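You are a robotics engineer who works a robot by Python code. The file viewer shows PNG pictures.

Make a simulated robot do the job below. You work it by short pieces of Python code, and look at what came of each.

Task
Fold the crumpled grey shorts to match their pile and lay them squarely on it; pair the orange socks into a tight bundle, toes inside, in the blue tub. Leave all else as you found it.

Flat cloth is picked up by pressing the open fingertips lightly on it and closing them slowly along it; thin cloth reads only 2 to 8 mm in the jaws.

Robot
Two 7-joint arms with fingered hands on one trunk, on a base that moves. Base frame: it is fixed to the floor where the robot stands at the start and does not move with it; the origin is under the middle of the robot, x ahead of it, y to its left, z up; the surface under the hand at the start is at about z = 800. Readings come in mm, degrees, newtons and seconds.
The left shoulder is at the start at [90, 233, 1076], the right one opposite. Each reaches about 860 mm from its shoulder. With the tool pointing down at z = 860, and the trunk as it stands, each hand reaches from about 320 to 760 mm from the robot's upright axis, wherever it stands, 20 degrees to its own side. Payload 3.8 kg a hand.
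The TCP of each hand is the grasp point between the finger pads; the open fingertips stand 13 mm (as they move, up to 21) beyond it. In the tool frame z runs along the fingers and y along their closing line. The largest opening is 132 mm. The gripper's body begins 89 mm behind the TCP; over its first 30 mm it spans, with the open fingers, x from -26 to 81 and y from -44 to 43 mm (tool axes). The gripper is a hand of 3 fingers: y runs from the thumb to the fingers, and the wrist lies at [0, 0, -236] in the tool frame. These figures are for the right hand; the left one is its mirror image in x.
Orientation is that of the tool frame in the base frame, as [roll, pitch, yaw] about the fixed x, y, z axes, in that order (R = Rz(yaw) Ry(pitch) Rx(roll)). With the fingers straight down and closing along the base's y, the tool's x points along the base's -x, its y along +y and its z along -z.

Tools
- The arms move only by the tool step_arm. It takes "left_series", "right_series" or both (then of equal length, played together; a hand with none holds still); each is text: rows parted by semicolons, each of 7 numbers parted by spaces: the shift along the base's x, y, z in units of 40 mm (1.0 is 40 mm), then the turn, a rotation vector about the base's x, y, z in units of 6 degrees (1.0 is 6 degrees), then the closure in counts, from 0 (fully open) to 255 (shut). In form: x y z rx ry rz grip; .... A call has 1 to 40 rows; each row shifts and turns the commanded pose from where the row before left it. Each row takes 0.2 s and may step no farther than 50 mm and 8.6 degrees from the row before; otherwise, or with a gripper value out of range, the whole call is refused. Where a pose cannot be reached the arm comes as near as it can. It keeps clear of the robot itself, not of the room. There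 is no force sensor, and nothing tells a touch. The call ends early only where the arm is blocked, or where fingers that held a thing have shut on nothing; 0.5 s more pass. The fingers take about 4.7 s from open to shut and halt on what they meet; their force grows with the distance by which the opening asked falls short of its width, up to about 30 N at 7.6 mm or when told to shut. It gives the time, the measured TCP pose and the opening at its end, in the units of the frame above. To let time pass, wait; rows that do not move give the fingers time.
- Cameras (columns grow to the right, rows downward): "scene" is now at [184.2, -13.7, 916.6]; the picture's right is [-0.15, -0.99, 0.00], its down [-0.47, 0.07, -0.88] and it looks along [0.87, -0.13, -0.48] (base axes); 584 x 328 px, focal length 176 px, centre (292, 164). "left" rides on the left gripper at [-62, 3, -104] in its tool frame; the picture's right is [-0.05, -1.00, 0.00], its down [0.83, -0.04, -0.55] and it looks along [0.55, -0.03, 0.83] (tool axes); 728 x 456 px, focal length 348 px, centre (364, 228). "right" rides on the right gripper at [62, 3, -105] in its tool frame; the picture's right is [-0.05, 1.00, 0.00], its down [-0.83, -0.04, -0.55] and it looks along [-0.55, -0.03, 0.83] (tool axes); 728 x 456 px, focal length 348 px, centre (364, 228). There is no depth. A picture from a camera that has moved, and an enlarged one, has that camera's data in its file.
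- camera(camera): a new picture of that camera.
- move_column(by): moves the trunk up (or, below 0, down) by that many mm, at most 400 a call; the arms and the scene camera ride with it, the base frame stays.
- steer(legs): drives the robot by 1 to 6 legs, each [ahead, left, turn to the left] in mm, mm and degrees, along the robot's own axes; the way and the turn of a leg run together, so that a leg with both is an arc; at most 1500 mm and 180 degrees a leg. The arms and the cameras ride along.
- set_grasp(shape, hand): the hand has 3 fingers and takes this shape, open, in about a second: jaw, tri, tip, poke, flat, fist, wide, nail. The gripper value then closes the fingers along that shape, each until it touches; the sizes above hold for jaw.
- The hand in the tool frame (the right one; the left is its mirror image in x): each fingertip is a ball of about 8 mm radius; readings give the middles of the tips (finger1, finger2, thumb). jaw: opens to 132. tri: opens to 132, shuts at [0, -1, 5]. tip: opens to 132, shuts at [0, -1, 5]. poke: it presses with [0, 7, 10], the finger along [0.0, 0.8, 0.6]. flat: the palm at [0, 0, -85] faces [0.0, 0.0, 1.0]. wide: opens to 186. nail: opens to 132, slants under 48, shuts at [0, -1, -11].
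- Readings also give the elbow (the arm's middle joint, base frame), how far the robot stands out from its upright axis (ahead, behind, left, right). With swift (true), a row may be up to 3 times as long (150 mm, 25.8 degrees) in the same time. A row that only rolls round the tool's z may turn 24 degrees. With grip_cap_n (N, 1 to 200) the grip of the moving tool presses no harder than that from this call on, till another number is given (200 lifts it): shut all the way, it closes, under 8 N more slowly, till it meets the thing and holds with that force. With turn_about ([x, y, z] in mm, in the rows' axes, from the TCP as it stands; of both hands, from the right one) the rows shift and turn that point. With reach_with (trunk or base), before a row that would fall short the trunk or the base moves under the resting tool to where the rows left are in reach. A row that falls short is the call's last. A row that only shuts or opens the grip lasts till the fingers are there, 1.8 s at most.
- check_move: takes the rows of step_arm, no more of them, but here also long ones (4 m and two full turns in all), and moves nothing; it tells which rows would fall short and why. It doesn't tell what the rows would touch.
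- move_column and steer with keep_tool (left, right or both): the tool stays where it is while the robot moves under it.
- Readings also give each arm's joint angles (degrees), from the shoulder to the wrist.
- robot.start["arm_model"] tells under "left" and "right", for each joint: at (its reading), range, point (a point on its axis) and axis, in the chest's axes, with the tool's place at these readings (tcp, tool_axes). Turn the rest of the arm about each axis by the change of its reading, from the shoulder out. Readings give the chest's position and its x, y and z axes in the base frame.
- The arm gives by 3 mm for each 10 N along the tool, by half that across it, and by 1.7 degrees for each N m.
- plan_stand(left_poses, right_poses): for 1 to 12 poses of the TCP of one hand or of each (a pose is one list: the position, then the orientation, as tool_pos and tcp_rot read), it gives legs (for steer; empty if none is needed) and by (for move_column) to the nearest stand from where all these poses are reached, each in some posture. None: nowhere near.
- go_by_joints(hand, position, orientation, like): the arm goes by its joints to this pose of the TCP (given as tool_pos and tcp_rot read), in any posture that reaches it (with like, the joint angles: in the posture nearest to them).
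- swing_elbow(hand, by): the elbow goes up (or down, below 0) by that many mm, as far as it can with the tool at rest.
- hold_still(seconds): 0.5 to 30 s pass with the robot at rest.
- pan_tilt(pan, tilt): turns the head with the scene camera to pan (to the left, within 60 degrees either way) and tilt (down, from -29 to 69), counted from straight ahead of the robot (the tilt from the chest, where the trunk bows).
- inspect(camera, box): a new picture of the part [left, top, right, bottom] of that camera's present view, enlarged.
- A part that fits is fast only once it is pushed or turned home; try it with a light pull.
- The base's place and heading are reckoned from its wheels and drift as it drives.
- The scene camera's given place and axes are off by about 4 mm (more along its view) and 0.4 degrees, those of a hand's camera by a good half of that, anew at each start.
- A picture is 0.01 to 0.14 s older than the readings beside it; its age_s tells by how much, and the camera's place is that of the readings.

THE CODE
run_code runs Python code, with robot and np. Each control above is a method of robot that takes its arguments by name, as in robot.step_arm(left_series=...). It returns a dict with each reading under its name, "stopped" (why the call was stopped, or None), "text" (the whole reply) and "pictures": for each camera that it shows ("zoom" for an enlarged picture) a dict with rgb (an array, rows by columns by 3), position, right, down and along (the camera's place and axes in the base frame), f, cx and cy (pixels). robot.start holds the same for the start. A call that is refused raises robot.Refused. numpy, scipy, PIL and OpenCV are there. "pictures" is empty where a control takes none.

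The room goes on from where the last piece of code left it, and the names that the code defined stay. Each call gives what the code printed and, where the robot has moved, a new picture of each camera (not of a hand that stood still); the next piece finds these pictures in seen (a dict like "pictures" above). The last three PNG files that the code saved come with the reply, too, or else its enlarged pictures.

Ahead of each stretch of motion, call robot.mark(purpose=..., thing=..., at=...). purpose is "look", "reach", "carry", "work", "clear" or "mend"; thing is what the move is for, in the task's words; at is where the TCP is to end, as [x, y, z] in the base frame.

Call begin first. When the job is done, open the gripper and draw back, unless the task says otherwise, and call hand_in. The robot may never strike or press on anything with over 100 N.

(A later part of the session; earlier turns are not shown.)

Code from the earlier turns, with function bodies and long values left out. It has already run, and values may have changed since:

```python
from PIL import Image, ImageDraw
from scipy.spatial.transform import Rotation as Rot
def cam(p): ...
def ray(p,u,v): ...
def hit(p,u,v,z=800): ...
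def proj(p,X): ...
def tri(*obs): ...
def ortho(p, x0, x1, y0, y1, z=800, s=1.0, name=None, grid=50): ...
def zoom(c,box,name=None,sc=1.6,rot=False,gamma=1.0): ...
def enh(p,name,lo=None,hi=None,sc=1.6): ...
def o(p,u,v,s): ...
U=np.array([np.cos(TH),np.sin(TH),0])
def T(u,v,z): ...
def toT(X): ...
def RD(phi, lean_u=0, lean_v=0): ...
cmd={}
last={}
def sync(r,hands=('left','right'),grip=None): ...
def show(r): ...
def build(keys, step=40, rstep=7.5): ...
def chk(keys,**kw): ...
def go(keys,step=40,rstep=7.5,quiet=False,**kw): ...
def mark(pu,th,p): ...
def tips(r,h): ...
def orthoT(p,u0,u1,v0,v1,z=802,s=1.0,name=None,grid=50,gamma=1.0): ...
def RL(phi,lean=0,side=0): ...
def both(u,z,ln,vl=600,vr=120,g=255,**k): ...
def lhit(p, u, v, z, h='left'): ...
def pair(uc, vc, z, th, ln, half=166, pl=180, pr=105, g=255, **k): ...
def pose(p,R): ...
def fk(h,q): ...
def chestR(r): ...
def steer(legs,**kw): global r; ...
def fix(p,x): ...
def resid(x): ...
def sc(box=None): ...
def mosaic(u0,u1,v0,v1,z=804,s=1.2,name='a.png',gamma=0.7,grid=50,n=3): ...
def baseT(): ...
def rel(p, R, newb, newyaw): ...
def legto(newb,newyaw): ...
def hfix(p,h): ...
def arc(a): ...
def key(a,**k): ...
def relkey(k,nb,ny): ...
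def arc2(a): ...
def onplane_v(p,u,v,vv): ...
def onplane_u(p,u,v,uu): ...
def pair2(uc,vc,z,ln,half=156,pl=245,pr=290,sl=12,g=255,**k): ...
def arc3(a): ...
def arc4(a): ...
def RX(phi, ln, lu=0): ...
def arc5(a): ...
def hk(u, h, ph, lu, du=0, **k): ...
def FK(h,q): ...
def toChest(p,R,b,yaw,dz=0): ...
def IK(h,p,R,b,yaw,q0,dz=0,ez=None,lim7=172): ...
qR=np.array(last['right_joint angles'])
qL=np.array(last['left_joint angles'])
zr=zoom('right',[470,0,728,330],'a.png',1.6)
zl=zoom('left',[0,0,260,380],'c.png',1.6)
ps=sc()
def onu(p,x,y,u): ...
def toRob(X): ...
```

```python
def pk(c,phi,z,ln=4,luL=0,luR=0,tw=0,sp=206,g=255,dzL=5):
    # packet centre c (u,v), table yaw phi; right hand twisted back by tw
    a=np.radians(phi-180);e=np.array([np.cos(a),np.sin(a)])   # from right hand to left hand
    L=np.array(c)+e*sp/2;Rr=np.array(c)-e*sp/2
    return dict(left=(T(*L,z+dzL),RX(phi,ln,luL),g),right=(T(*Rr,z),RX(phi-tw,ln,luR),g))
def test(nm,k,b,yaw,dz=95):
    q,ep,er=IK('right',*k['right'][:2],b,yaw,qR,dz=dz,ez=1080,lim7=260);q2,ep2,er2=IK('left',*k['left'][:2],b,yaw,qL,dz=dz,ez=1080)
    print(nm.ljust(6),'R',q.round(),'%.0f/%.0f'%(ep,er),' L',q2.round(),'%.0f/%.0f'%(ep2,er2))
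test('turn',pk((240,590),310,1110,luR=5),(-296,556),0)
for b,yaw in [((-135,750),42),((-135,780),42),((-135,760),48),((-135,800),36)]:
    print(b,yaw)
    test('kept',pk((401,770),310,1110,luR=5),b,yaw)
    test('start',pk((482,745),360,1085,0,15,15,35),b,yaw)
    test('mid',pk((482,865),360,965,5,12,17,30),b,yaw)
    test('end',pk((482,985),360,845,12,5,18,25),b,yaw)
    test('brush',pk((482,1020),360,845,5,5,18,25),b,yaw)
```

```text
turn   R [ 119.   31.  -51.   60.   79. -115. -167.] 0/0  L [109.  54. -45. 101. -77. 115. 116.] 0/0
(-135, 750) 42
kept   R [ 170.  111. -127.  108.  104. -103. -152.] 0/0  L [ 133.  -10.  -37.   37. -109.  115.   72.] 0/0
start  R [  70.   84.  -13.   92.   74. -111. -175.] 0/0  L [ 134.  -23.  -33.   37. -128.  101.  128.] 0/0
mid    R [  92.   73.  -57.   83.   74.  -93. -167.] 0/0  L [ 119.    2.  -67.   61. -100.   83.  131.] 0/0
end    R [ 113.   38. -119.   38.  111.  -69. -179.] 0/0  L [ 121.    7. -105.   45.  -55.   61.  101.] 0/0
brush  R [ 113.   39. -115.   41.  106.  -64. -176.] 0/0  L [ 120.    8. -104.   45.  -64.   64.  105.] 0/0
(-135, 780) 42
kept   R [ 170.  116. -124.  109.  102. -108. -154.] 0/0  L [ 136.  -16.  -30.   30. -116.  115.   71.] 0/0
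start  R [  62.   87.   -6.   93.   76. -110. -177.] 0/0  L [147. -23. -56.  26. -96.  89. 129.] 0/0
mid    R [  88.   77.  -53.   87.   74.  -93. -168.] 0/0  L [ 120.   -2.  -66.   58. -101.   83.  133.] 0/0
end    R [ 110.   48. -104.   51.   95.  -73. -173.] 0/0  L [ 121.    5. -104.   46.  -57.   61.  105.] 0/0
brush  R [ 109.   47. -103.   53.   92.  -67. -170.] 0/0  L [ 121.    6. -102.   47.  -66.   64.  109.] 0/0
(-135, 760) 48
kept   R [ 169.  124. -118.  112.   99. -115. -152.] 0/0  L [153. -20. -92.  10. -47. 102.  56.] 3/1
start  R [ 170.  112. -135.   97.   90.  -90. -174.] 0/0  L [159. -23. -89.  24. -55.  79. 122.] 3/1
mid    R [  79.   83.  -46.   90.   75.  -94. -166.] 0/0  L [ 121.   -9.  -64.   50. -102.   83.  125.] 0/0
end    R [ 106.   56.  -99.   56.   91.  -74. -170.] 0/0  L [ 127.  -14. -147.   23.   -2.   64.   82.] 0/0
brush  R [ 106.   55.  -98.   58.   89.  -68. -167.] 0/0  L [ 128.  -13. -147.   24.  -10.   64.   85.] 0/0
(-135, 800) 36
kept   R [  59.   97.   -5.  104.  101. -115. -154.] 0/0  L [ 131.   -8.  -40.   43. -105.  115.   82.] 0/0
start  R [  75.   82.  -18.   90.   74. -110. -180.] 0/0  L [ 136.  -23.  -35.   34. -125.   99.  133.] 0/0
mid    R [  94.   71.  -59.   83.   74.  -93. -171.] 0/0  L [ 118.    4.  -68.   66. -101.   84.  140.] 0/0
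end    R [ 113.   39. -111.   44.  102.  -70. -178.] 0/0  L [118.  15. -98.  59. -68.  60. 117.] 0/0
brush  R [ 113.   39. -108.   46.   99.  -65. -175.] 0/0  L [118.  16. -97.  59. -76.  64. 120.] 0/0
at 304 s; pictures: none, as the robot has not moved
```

```python
def lower(k,dz):
    o_=dict(k)
    for h in('left','right'):
        if h in k:o_[h]=(k[h][0]-np.array([0,0,dz]),k[h][1],k[h][2])
    return o_
for b,yaw,t0,t1 in [((-135,780),42,42,30),((-135,740),38,42,35),((-135,780),34,45,35),((-135,800),28,50,38),((-135,820),20,55,42)]:
    ks=[pk((482,745),360,1085,0,15,15,t0),pk((482,865),360,965,5,12,17,(t0+t1)/2),pk((482,985),360,845,12,5,18,t1),pk((482,1020),360,845,5,5,18,t1)]
    ks=[lower(relkey(k,b,yaw),95) for k in ks]
    print(b,yaw);c=chk([lower(pk((240,500),300,1085,luR=5),50)]+ks,step=60,rstep=12)
```

```text
(-135, 780) 42
18 rows: every row is in reach
left fingertips at the last pose, as now bent (base frame): [[599.0, 354.0, 750.0], [614.0, 336.0, 753.0], [621.0, 357.0, 752.0]]
right fingertips at the last pose, as now bent (base frame): [[737.0, 179.0, 749.0], [732.0, 202.0, 742.0], [753.0, 195.0, 751.0]]
(-135, 740) 38
16 rows: right hand would fall short: row 15, 16 (row 15: joint 7 at its end (1 is at the shoulder); short by 22.0 mm and 1.0 degrees; the last pose is in reach with the trunk moved by -50.0 mm; with reach_with the robot looks for a place from which the rows are in reach)
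left fingertips at the last pose, as now bent (base frame): [[643.0, 417.0, 750.0], [660.0, 400.0, 752.0], [665.0, 422.0, 752.0]]
right fingertips at the last pose, as now bent (base frame): [[793.0, 253.0, 748.0], [788.0, 276.0, 742.0], [809.0, 268.0, 751.0]]
(-135, 780) 34
17 rows: right hand would fall short: row 16 (row 16: joint 7 at its end (1 is at the shoulder); short by 15.0 mm and 1.0 degrees; another posture of the arm reaches the last pose; with reach_with the robot looks for a place from which the rows are in reach)
left fingertips at the last pose, as now bent (base frame): [[627.0, 425.0, 750.0], [645.0, 409.0, 753.0], [649.0, 431.0, 752.0]]
right fingertips at the last pose, as now bent (base frame): [[788.0, 272.0, 748.0], [781.0, 295.0, 742.0], [803.0, 289.0, 751.0]]
(-135, 800) 28
16 rows: right hand would fall short: row 15, 16 (row 15: joint 7 at its end (1 is at the shoulder); short by 28.0 mm and 2.0 degrees; the last pose is in reach with the trunk moved by -50.0 mm; with reach_with the robot looks for a place from which the rows are in reach)
left fingertips at the last pose, as now bent (base frame): [[630.0, 465.0, 750.0], [649.0, 451.0, 752.0], [651.0, 473.0, 752.0]]
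right fingertips at the last pose, as now bent (base frame): [[804.0, 330.0, 748.0], [797.0, 352.0, 742.0], [819.0, 348.0, 751.0]]
(-135, 820) 20
15 rows: right hand would fall short: row 13, 14, 15 (row 13: joint 7 at its end (1 is at the shoulder); short by 8.0 mm and 1.0 degrees; the last pose is in reach with the trunk moved by -100.0 mm; with reach_with the robot looks for a place from which the rows are in reach)
left fingertips at the last pose, as now bent (base frame): [[633.0, 523.0, 750.0], [654.0, 511.0, 752.0], [653.0, 534.0, 752.0]]
right fingertips at the last pose, as now bent (base frame): [[824.0, 414.0, 747.0], [815.0, 435.0, 742.0], [837.0, 432.0, 751.0]]
at 304 s; pictures: scene
```

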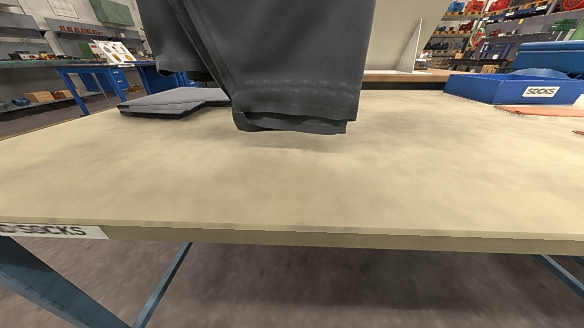

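```python
NB,NY=(-130,795),43
ks=[pk((440,750),310,1150,4,5,8,12),pk((482,745),360,1085,0,15,15,44),pk((482,865),360,965,5,12,17,36),pk((482,985),360,845,12,5,18,30),pk((482,1025),360,845,5,5,18,30)]
c=chk([lower(relkey(k,NB,NY),95) for k in ks],step=60,rstep=12)
c2=chk([lower(relkey(ks[0],(-135,706),0),95)])
if 'every row is in reach' in c['text'] and 'every row is in reach' in c2['text']:
    mark('carry','grey shorts',T(340,732,1185))
    r=robot.move_column(by=95);sync(r);show(r);print(r['chest axes'],r['trunk travel left (down, up)'])
    steer([legto((-135,706),0)])
    zoom('scene',[0,0,584,328],'b.png',2.0)
```

```text
20 rows: left hand would fall short: row 8, 9, 10, 11 (row 8: the arm is stretched; short by 38.0 mm and 0.0 degrees; another posture of the arm reaches the last pose; with reach_with the robot looks for a place from which the rows are in reach)
left fingertips at the last pose, as now bent (base frame): [[584.0, 343.0, 750.0], [599.0, 324.0, 752.0], [606.0, 346.0, 752.0]]
right fingertips at the last pose, as now bent (base frame): [[719.0, 166.0, 748.0], [714.0, 189.0, 742.0], [736.0, 182.0, 750.0]]
6 rows: every row is in reach
left fingertips at the last pose, as now bent (base frame): [[607.0, 646.0, 1055.0], [620.0, 626.0, 1056.0], [629.0, 646.0, 1057.0]]
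right fingertips at the last pose, as now bent (base frame): [[725.0, 452.0, 1051.0], [715.0, 474.0, 1049.0], [738.0, 470.0, 1055.0]]
at 304 s; pictures: scene
```

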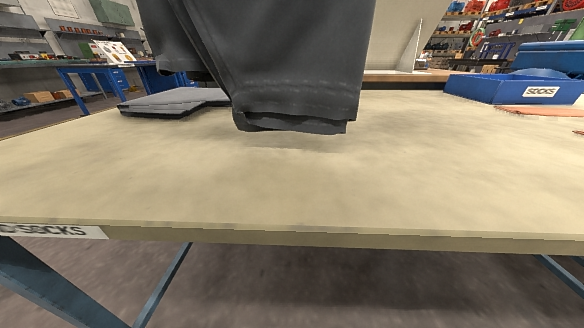

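```python
zs=sc([140,40,400,150]);Image.fromarray((255*(zs['rgb']/255.)**0.6).astype(np.uint8)).resize((1168,656),Image.LANCZOS).save('a.png')
zr=hfix(zoom('right',[260,20,460,220],'b.png',1.5),'right')
zl=hfix(zoom('left',[260,0,460,220],'c.png',1.5),'left')
for b,yaw in [((-130,775),42),((-130,765),44),((-125,780),40)]:
    ks=[pk((450,750),310,1130,4,5,8,12),pk((482,745),360,1090,0,20,15,44),pk((482,865),360,970,5,14,17,36),pk((482,985),360,845,10,5,18,30),pk((482,1025),360,845,3,5,18,30)]
    print(b,yaw);c=chk([lower(relkey(k,b,yaw),95) for k in ks],step=60,rstep=12)
```

```text
(-130, 775) 42
20 rows: left hand would fall short: row 8, 9 (row 8: the arm is stretched; short by 31.0 mm and 0.0 degrees; another posture of the arm reaches the last pose; with reach_with the robot looks for a place from which the rows are in reach)
left fingertips at the last pose, as now bent (base frame): [[603.0, 364.0, 750.0], [618.0, 346.0, 752.0], [625.0, 367.0, 752.0]]
right fingertips at the last pose, as now bent (base frame): [[742.0, 190.0, 748.0], [737.0, 212.0, 741.0], [758.0, 205.0, 750.0]]
(-130, 765) 44
20 rows: left hand would fall short: row 8, 9 (row 8: the arm is stretched; short by 36.0 mm and 0.0 degrees; another posture of the arm reaches the last pose; with reach_with the robot looks for a place from which the rows are in reach)
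left fingertips at the last pose, as now bent (base frame): [[603.0, 353.0, 750.0], [618.0, 334.0, 752.0], [625.0, 355.0, 752.0]]
right fingertips at the last pose, as now bent (base frame): [[735.0, 173.0, 748.0], [731.0, 196.0, 741.0], [752.0, 188.0, 750.0]]
(-125, 780) 40
20 rows: left hand would fall short: row 8, 9 (row 8: the arm is stretched; short by 15.0 mm and 0.0 degrees; another posture of the arm reaches the last pose; with reach_with the robot looks for a place from which the rows are in reach)
left fingertips at the last pose, as now bent (base frame): [[604.0, 382.0, 750.0], [620.0, 364.0, 752.0], [626.0, 386.0, 752.0]]
right fingertips at the last pose, as now bent (base frame): [[748.0, 212.0, 748.0], [742.0, 235.0, 741.0], [764.0, 229.0, 750.0]]
at 304 s; pictures: scene, a.png, b.png, c.png
```

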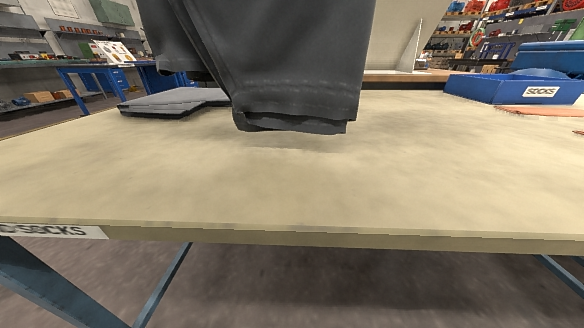

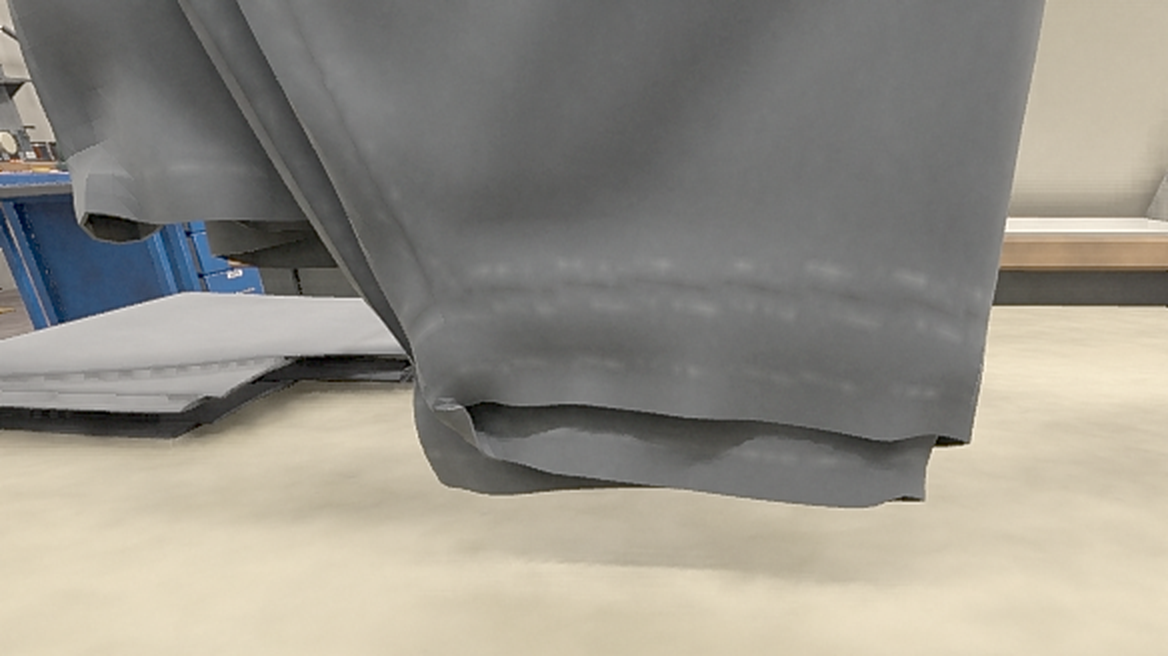

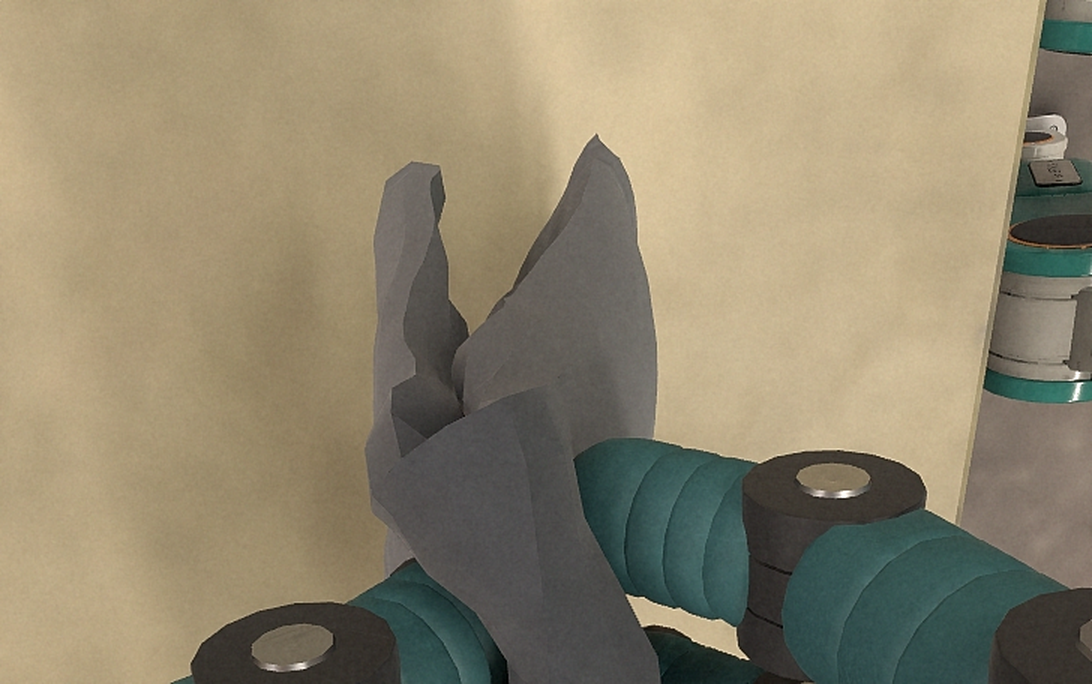

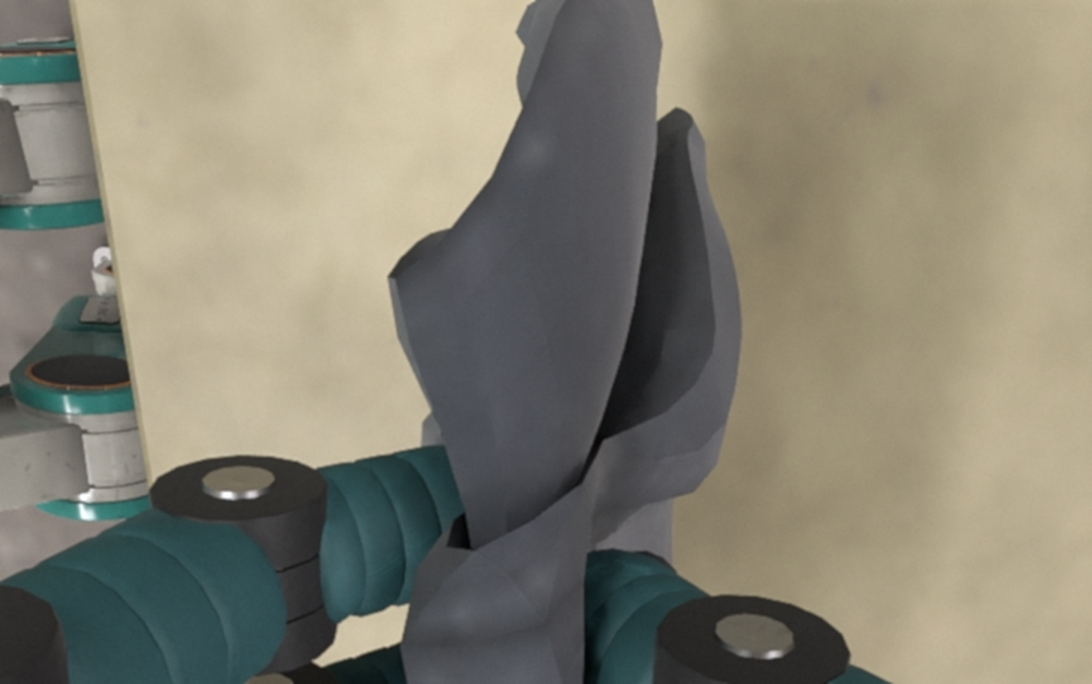

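```python
t=tri(o(zr,597,134,1.5),o(zs,971,443,2));print('waist corner',toT(t[0]).round(),t[1])
for b,yaw in [((-135,700),35),((-135,720),30)]:
    ks=[pk((482,745),360,1125,0,12,15,48),pk((482,745),360,1085,0,12,15,48),pk((482,865),360,965,5,10,17,42)]
    print(b,yaw);c=chk([lower(relkey(k,b,yaw),95) for k in ks],step=45,rstep=8)
for b,yaw in [((-130,810),43),((-130,830),45)]:
    ks=[pk((482,865),360,965,5,10,17,42),pk((482,985),360,845,10,5,18,26),pk((482,1025),360,845,3,5,18,26)]
    print(b,yaw);c=chk([lower(relkey(k,b,yaw),95) for k in ks],step=45,rstep=8)
```

```text
waist corner [144. 467. 852.] [0.9 0.9]
(-135, 700) 35
14 rows: every row is in reach
left fingertips at the last pose, as now bent (base frame): [[573.0, 361.0, 869.0], [590.0, 345.0, 874.0], [595.0, 367.0, 872.0]]
right fingertips at the last pose, as now bent (base frame): [[728.0, 208.0, 868.0], [725.0, 231.0, 862.0], [746.0, 222.0, 871.0]]
(-135, 720) 30
14 rows: every row is in reach
left fingertips at the last pose, as now bent (base frame): [[580.0, 387.0, 869.0], [598.0, 373.0, 874.0], [601.0, 395.0, 872.0]]
right fingertips at the last pose, as now bent (base frame): [[748.0, 248.0, 868.0], [743.0, 271.0, 862.0], [764.0, 263.0, 871.0]]
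(-130, 810) 43
16 rows: every row is in reach
left fingertips at the last pose, as now bent (base frame): [[572.0, 334.0, 750.0], [587.0, 315.0, 752.0], [594.0, 336.0, 752.0]]
right fingertips at the last pose, as now bent (base frame): [[709.0, 156.0, 749.0], [702.0, 178.0, 742.0], [725.0, 173.0, 751.0]]
(-130, 830) 45
17 rows: every row is in reach
left fingertips at the last pose, as now bent (base frame): [[547.0, 305.0, 750.0], [561.0, 286.0, 752.0], [569.0, 307.0, 752.0]]
right fingertips at the last pose, as now bent (base frame): [[676.0, 123.0, 748.0], [671.0, 145.0, 741.0], [693.0, 139.0, 750.0]]
at 304 s; pictures: scene
```

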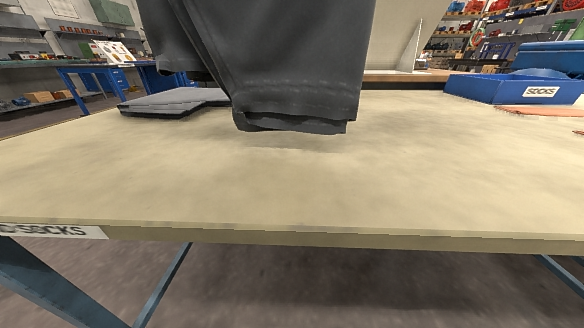

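```python
mark('carry','grey shorts',T(238,990,1185))
r=robot.move_column(by=95);sync(r);show(r);print(r['chest axes'],r['trunk travel left (down, up)'])
steer([legto((-135,700),35)])
r=robot.pan_tilt(pan=-22,tilt=32);last.update(r)
zoom('scene',[0,0,584,328],'b.png',2.0)
mosaic(250,700,650,1120,z=822,s=2,name='a.png')
```

```text
t 306.0 stopped None base [101.6, 592.2, -8.2] chest [93.8, 593.7, 1179.7]
left T [ 181.7  685.2 1183.1] err [0. 0. 0.] 0.0 w 11.8 tips [[-12.1, 10.4, 2.7], [11.5, 10.4, 4.5], [0.7, -8.8, 1.8]] q [112.0, 50.3, -67.0, 77.8, -69.1, 110.6, 57.5]
right T [ 178.2  480.4 1178.8] err [0. 0. 0.] 0.0 w 13.6 tips [[11.8, 10.8, 4.7], [-11.2, 13.5, 3.8], [-0.1, -6.9, 0.2]] q [108.6, 40.1, -57.5, 74.1, 104.2, -115.2, -116.7]
[[0.9786, -0.1424, -0.1486], [0.144, 0.9896, 0.0], [0.147, -0.0214, 0.9889]] [-477.0, 5.0]
t 308.6 stopped None base [288.7, 710.9, 27.8] chest [274.3, 706.9, 1179.9]
left T [ 175.7 1083.3 1185.3] err [0. 0. 0.] 0.0 w 11.7 tips [[-12.1, 10.4, 2.7], [11.5, 10.4, 4.5], [0.7, -8.8, 1.8]] q [112.1, 50.3, -67.1, 77.7, -69.0, 110.8, 57.5]
right T [ 293.4  915.2 1181.6] err [0. 0. 0.] 0.0 w 13.3 tips [[11.8, 10.8, 4.7], [-11.2, 13.5, 3.8], [-0.1, -6.9, 0.2]] q [108.7, 40.3, -57.4, 74.4, 104.3, -115.2, -116.5]
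base T [-127.  700.    0.] 35.9
at 311 s; pictures: scene, right, left, b.png, a.png
```

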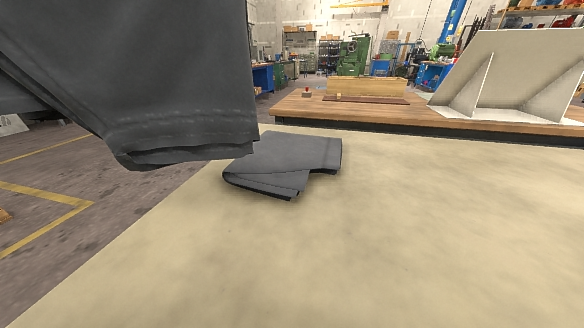

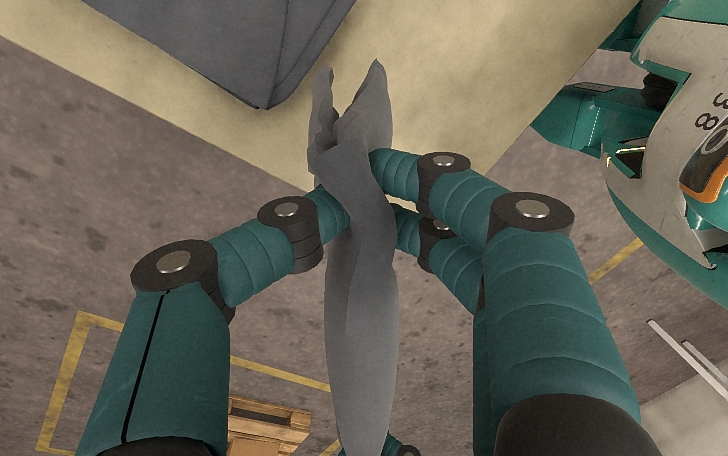

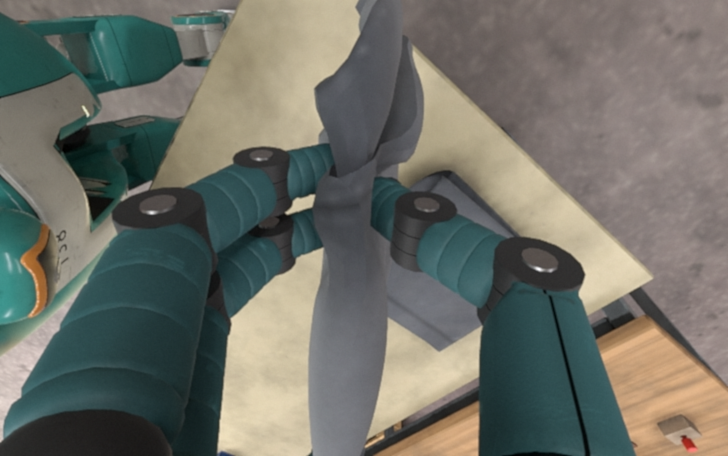

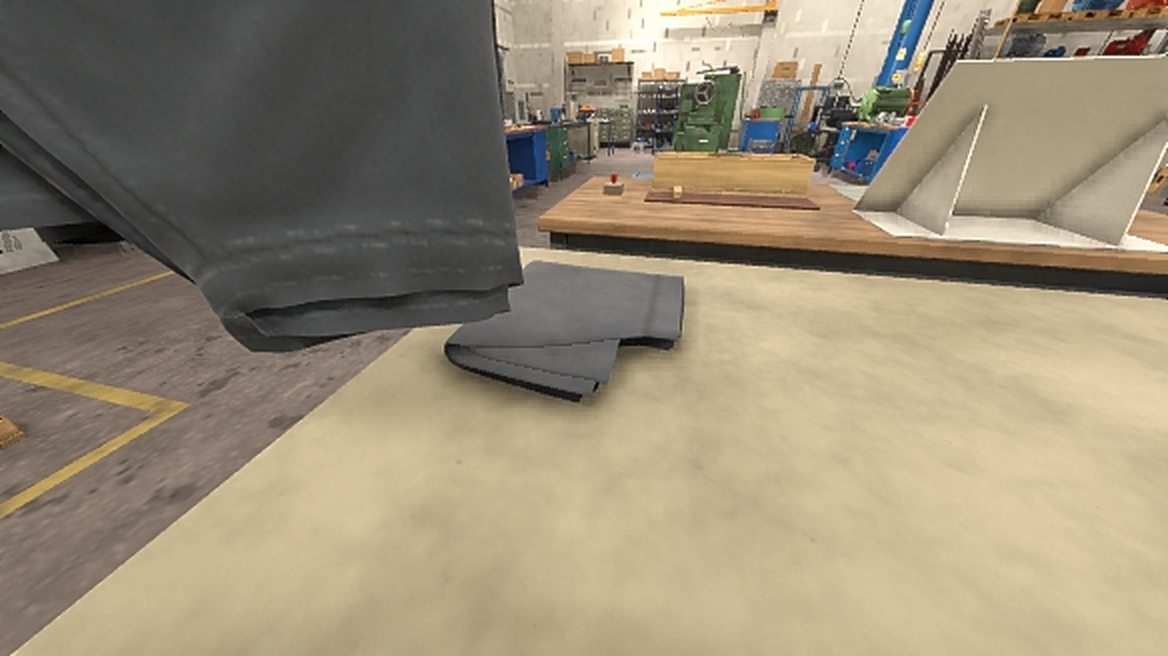

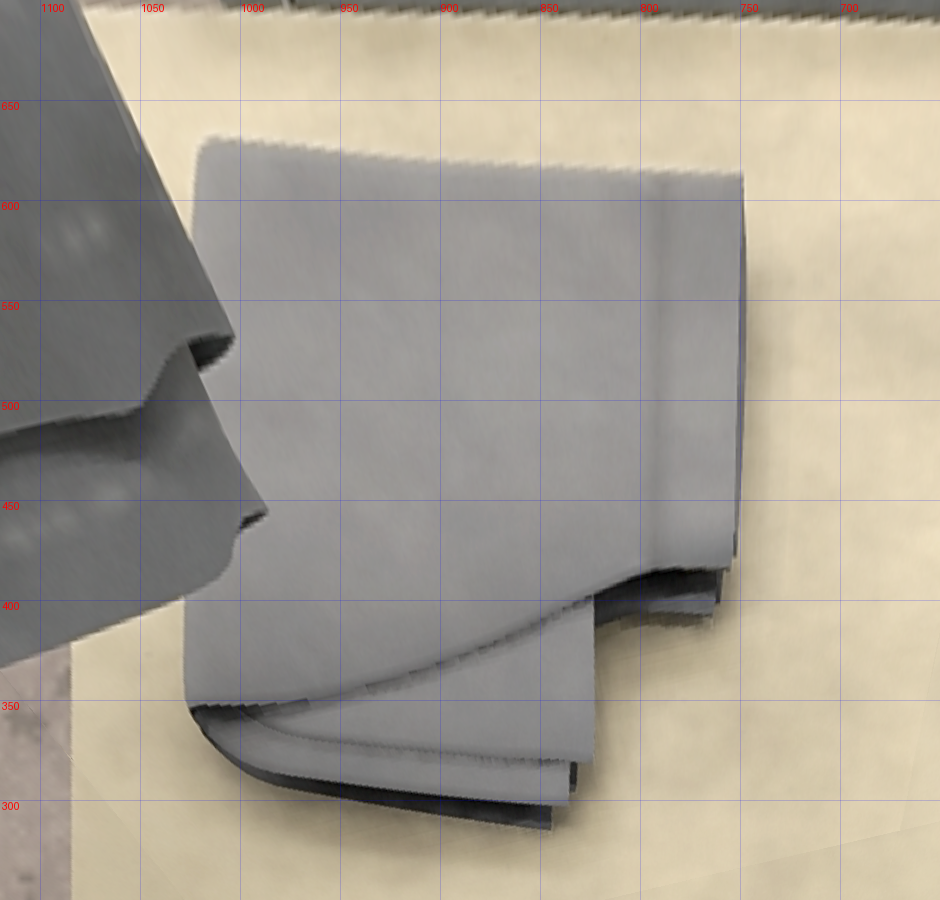

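```python
zs=sc([215,115,355,215]);Image.fromarray((255*(zs['rgb']/255.)**0.7).astype(np.uint8)).resize((1168,656),Image.LANCZOS).save('a.png')
zr=hfix(zoom('right',[80,0,400,160],'b.png',1.5),'right')
zl=hfix(zoom('left',[360,160,560,360],'c.png',1.5),'left')
Cw=Rot.from_matrix(np.array(last['chest axes']).T);cp=np.array(last['chest position'])
Qb=Rot.from_euler('z',last['robot x, y, heading'][2],degrees=True)
CR=Qb.inv()*Cw;CP=Qb.inv().apply(cp-np.array([*last['robot x, y, heading'][:2],0]));print(CP)
ks=[pk((482,750),360,1125,0,12,15,48),pk((482,750),360,1085,0,12,15,48),pk((482,870),360,965,5,10,17,42)]
c=chk(ks,step=45,rstep=8)
for b,yaw in [((-127,810),43),((-127,830),45),((-127,860),45)]:
    ks=[pk((482,870),360,965,5,10,17,42),pk((482,990),360,845,8,8,20,30),pk((482,1030),360,845,0,8,20,30)]
    print(b,yaw);c=chk([relkey(k,b,yaw) for k in ks],step=45,rstep=8)
```

```text
[ -15.14871888    2.78681113 1179.9       ]
14 rows: every row is in reach
left fingertips at the last pose, as now bent (base frame): [[800.0, 799.0, 967.0], [824.0, 796.0, 970.0], [815.0, 816.0, 968.0]]
right fingertips at the last pose, as now bent (base frame): [[1018.0, 762.0, 962.0], [1002.0, 779.0, 956.0], [1024.0, 784.0, 965.0]]
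(-127, 810) 43
16 rows: left hand would fall short: row 15 (row 15: the arm is stretched; short by 11.0 mm and 0.0 degrees; the last pose is in reach with the trunk moved by -350.0 mm; with reach_with the robot looks for a place from which the rows are in reach)
right hand would fall short: row 15 (row 15: joint 7 at its end (1 is at the shoulder); short by 8.0 mm and 1.0 degrees; another posture of the arm reaches the last pose; with reach_with the robot looks for a place from which the rows are in reach)
left fingertips at the last pose, as now bent (base frame): [[822.0, 784.0, 845.0], [845.0, 778.0, 848.0], [838.0, 799.0, 848.0]]
right fingertips at the last pose, as now bent (base frame): [[1036.0, 720.0, 842.0], [1019.0, 735.0, 835.0], [1039.0, 742.0, 846.0]]
(-127, 830) 45
17 rows: left hand would fall short: row 12, 16 (row 12: joint 2 at its end (1 is at the shoulder); short by 7.0 mm and 1.0 degrees; the last pose is in reach with the trunk moved by -50.0 mm; with reach_with the robot looks for a place from which the rows are in reach)
left fingertips at the last pose, as now bent (base frame): [[817.0, 746.0, 846.0], [840.0, 739.0, 849.0], [834.0, 761.0, 849.0]]
right fingertips at the last pose, as now bent (base frame): [[1030.0, 674.0, 842.0], [1014.0, 690.0, 834.0], [1035.0, 696.0, 845.0]]
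(-127, 860) 45
17 rows: left hand would fall short: row 12 (row 12: joint 2 at its end (1 is at the shoulder); short by 22.0 mm and 2.0 degrees; the last pose is in reach with the trunk moved by -50.0 mm; with reach_with the robot looks for a place from which the rows are in reach)
left fingertips at the last pose, as now bent (base frame): [[809.0, 718.0, 846.0], [832.0, 711.0, 849.0], [826.0, 732.0, 849.0]]
right fingertips at the last pose, as now bent (base frame): [[1021.0, 645.0, 842.0], [1004.0, 661.0, 834.0], [1025.0, 668.0, 845.0]]
at 311 s; pictures: scene, a.png, b.png, c.png
```

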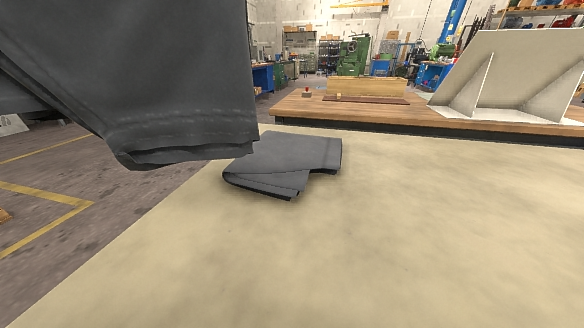

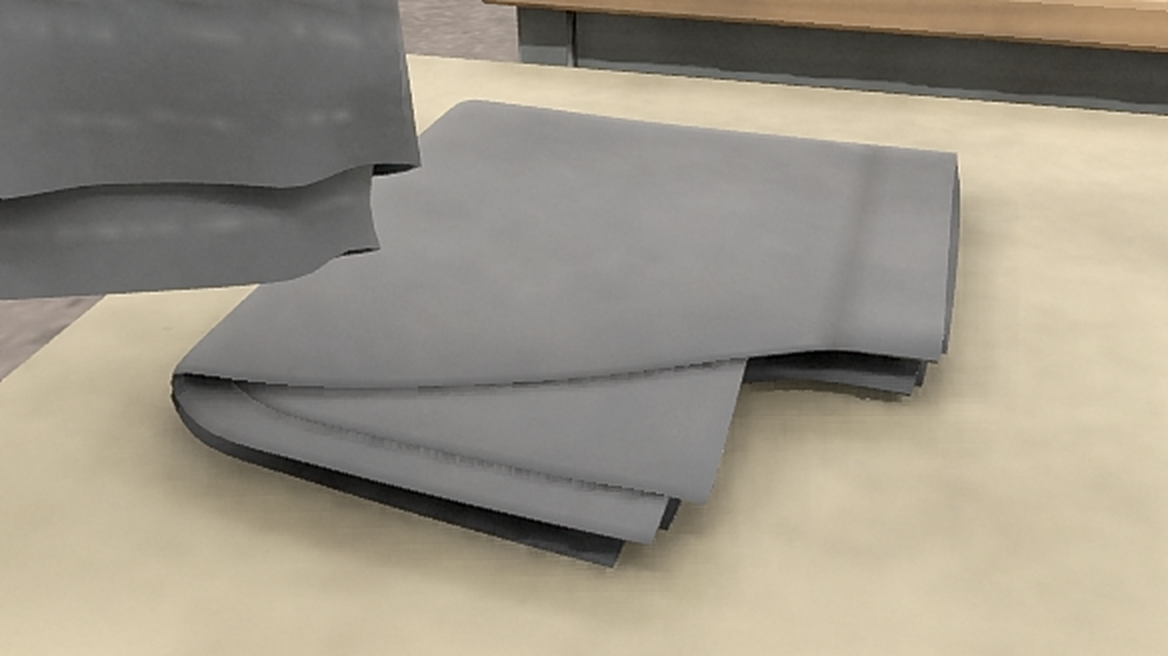

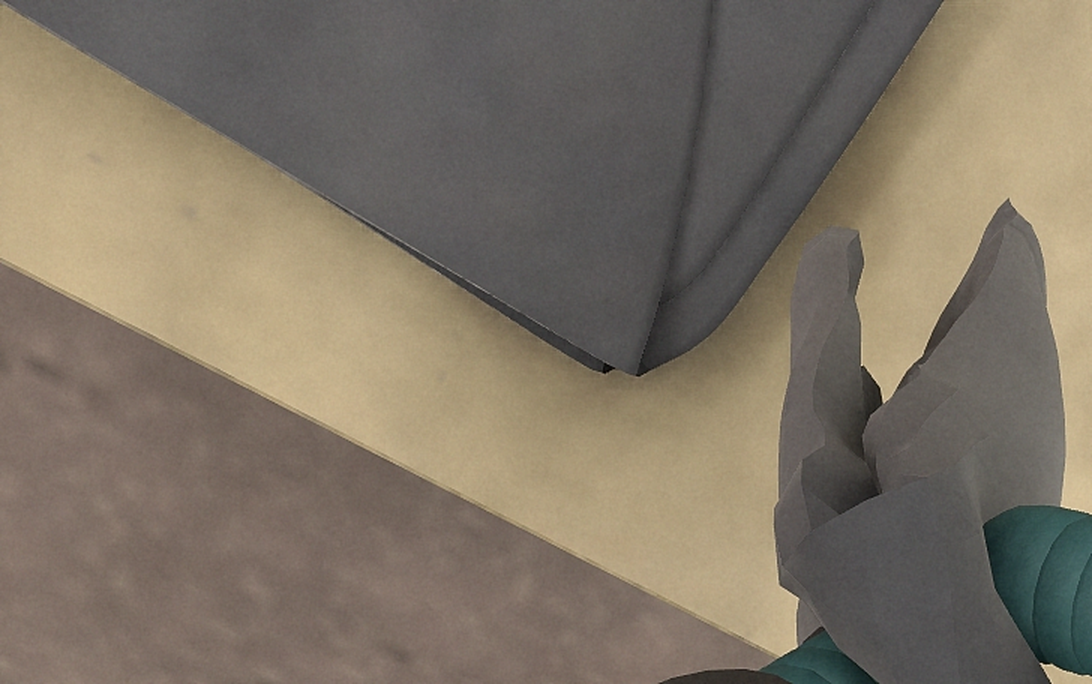

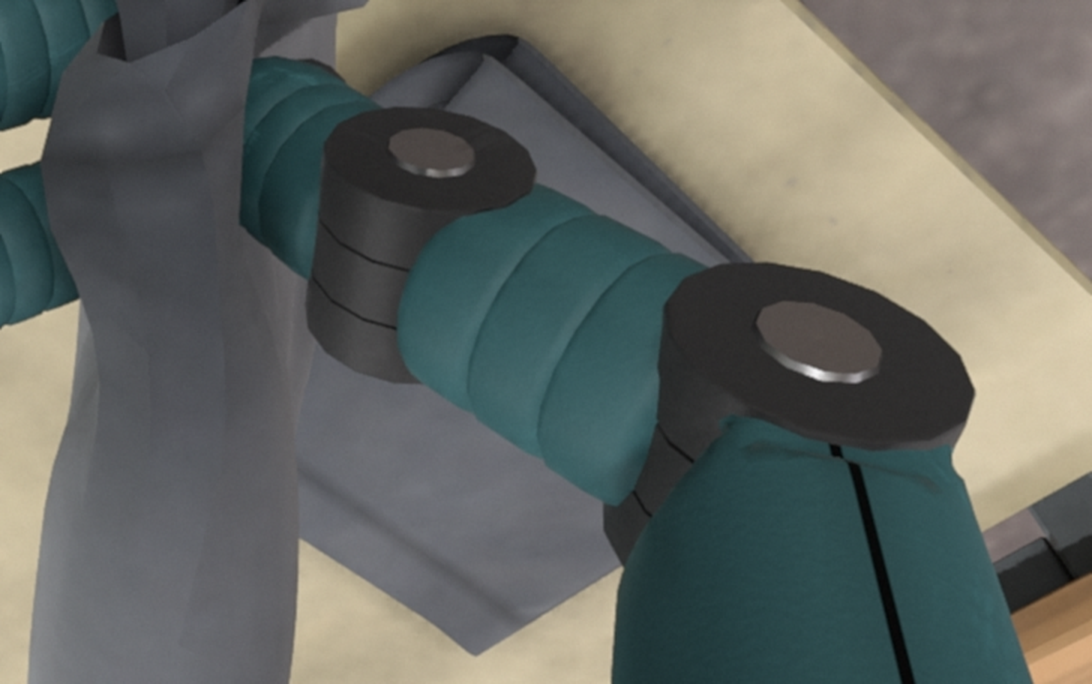

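```python
t=tri(o(zs,957,153,2),o(zl,477,655,1.5));print('waist far',toT(t[0]).round(),t[1])
t=tri(o(zs,174,375,2),o(zl,483,53,1.5),o(zr,638,376,1.5));print('fold near',toT(t[0]).round(),t[1])
t=tri(o(zs,174,375,2),o(zr,638,376,1.5));print('fold near',toT(t[0]).round(),t[1])
for nm,x,y in [('waist far',957,153),('waist near',938,360),('fold far',462,100),('fold near',174,375),('hem up',707,503),('hem low',653,543),('hem bottom',614,567),('waist bottom',910,393)]:
    print(nm,[toT(hit(*o(zs,x,y,2),z)).round()[:2] for z in(803,815,822,830)])
for b,yaw in [((-127,830),40),((-127,850),38),((-127,815),41)]:
    ks=[pk((482,870),360,965,5,14,17,42),pk((482,990),360,845,6,14,20,30),pk((482,1030),360,845,0,14,20,30)]
    print(b,yaw);c=chk([relkey(k,b,yaw) for k in ks],step=45,rstep=8)
```

```text
waist far [620. 745. 823.] [4.7 4.7]
fold near [ 340. 1018.  826.] [2.1 0.3 2.2]
fold near [ 340. 1018.  826.] [2.1 2.1]
waist far [array([657., 745.]), array([629., 747.]), array([612., 748.]), array([593., 749.])]
waist near [array([446., 753.]), array([427., 754.]), array([416., 755.]), array([404., 755.])]
fold far [array([ 674., 1039.]), array([ 645., 1027.]), array([ 628., 1020.]), array([ 608., 1012.])]
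fold near [array([ 368., 1044.]), array([ 353., 1032.]), array([ 345., 1024.]), array([ 334., 1016.])]
hem up [array([341., 826.]), array([327., 824.]), array([319., 823.]), array([310., 822.])]
hem low [array([318., 840.]), array([305., 837.]), array([298., 835.]), array([289., 833.])]
hem bottom [array([304., 849.]), array([292., 846.]), array([285., 844.]), array([277., 842.])]
waist bottom [array([421., 763.]), array([403., 763.]), array([393., 764.]), array([381., 764.])]
(-127, 830) 40
16 rows: every row is in reach
left fingertips at the last pose, as now bent (base frame): [[813.0, 791.0, 844.0], [836.0, 786.0, 849.0], [828.0, 807.0, 848.0]]
right fingertips at the last pose, as now bent (base frame): [[1029.0, 739.0, 842.0], [1011.0, 753.0, 835.0], [1032.0, 761.0, 846.0]]
(-127, 850) 38
16 rows: every row is in reach
left fingertips at the last pose, as now bent (base frame): [[806.0, 790.0, 844.0], [829.0, 786.0, 849.0], [820.0, 806.0, 848.0]]
right fingertips at the last pose, as now bent (base frame): [[1024.0, 746.0, 842.0], [1006.0, 759.0, 835.0], [1026.0, 768.0, 846.0]]
(-127, 815) 41
16 rows: right hand would fall short: row 15 (row 15: joint 7 at its end (1 is at the shoulder); short by 7.0 mm and 1.0 degrees; another posture of the arm reaches the last pose; with reach_with the robot looks for a place from which the rows are in reach)
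left fingertips at the last pose, as now bent (base frame): [[818.0, 798.0, 844.0], [841.0, 792.0, 849.0], [833.0, 813.0, 848.0]]
right fingertips at the last pose, as now bent (base frame): [[1034.0, 741.0, 842.0], [1017.0, 755.0, 835.0], [1037.0, 763.0, 846.0]]
at 311 s; pictures: scene
```

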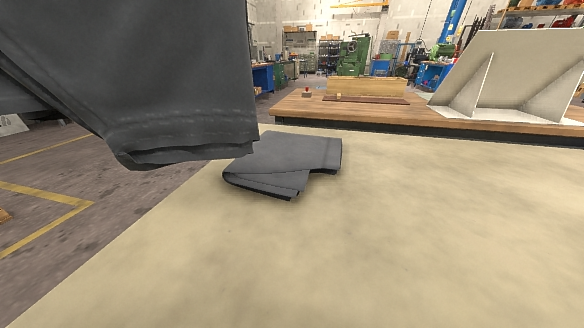

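```python
c0=(toT(cmd['left'][0])+toT(cmd['right'][0]))/2;print(c0)
c1=np.array([498,778,1112.])
ks=[]
for s,n in [(0.08,2),(0.36,4),(0.64,4),(0.92,4),(1,3)]:
    c=c0+(c1-c0)*s
    k=pk(c[:2],306+54*s,c[2],4-2*s,12*s,15*s,46*s,sp=205-5*s);k['n']=n;ks.append(k)
c=chk(ks)
if 'every row is in reach' in c['text']:
    mark('carry','grey shorts',T(498,778,1112))
    r=go(ks)
    zoom('scene',[160,0,440,220],'b.png',2.0,gamma=0.7)
```

```text
[ 234.54906635  999.21678102 1183.45      ]
17 rows: every row is in reach
left fingertips at the last pose, as now bent (base frame): [[807.0, 705.0, 1112.0], [830.0, 702.0, 1116.0], [821.0, 722.0, 1115.0]]
right fingertips at the last pose, as now bent (base frame): [[1017.0, 669.0, 1108.0], [1002.0, 687.0, 1103.0], [1024.0, 690.0, 1113.0]]
t 315.2 stopped None base [288.9, 710.9, 27.8] chest [273.8, 705.8, 1180.3]
left T [ 397.4  776.7 1117. ] err [-0.8 -1.2  0. ] 0.2 w 11.0 tips [[-11.8, 8.9, 3.6], [11.5, 10.4, 4.5], [0.7, -8.8, 1.8]] q [128.3, -11.4, -80.8, 16.1, -67.8, 87.9, 108.9]
right T [ 597.  777. 1112.] err [-1.2 -0.9  0. ] 0.4 w 13.1 tips [[12.0, 10.2, 4.4], [-11.2, 13.5, 3.8], [-0.1, -6.9, 0.2]] q [104.8, 56.0, -79.7, 49.7, 89.9, -92.6, -172.2]
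at 315 s; pictures: scene, right, left, b.png
```

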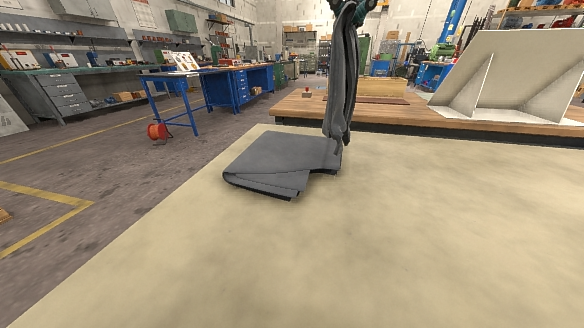

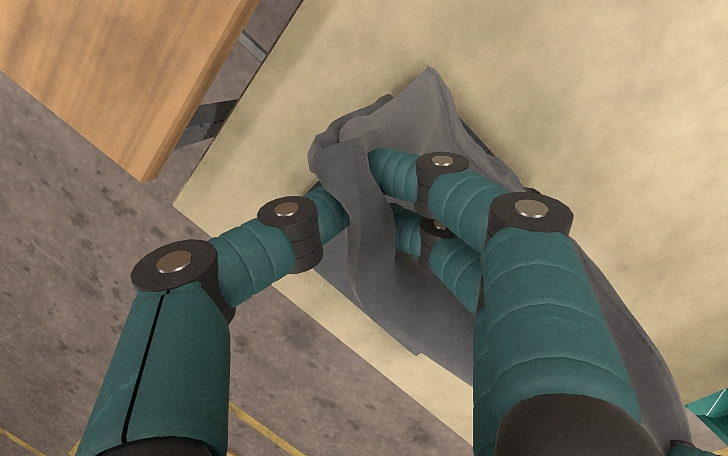

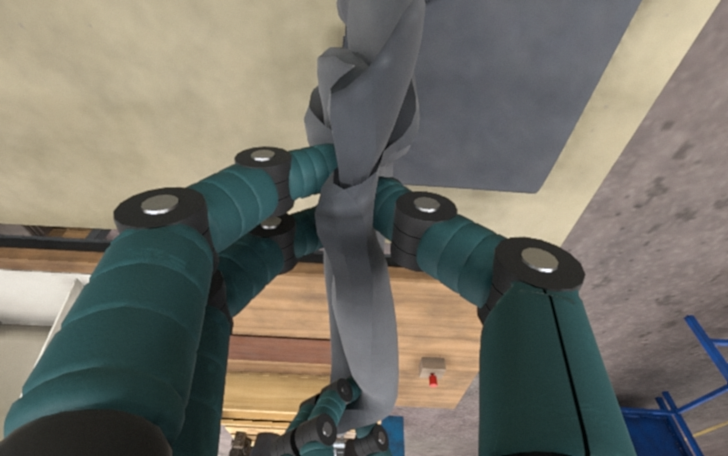

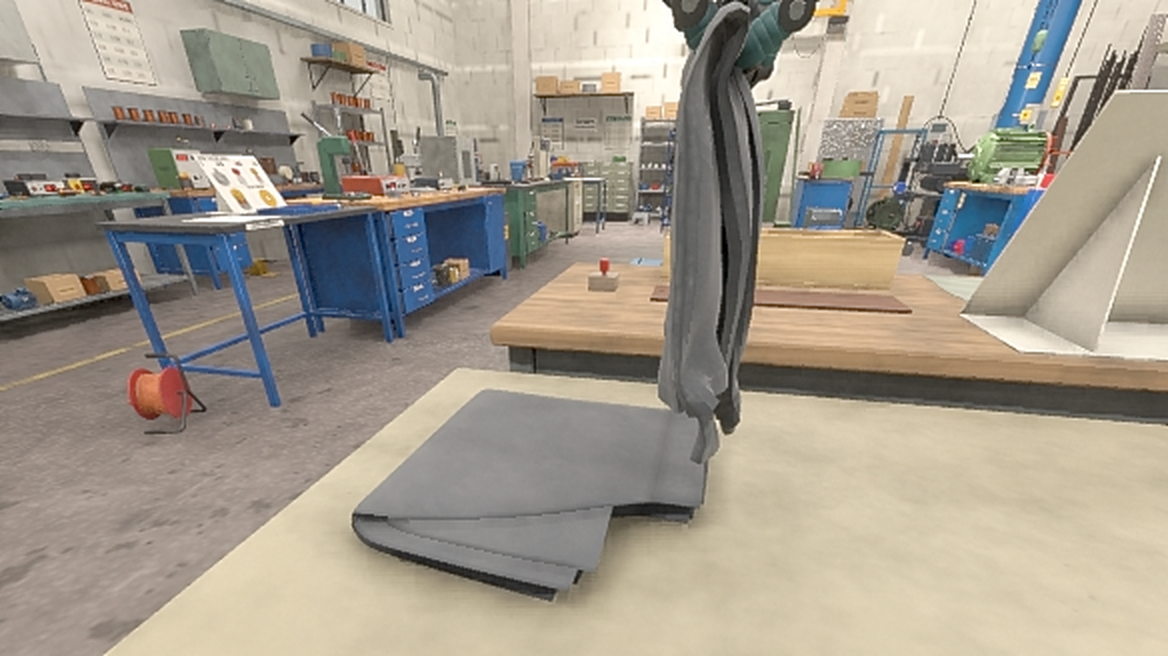

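```python
zs=sc([280,100,400,190]);Image.fromarray((255*(zs['rgb']/255.)**0.6).astype(np.uint8)).resize((1168,656),Image.LANCZOS).save('a.png')
zr=hfix(zoom('right',[290,40,610,240],'b.png',1.5),'right')
zl=hfix(zoom('left',[260,0,580,200],'c.png',1.5),'left')
```

```text
at 318 s; pictures: a.png, b.png, c.png
```

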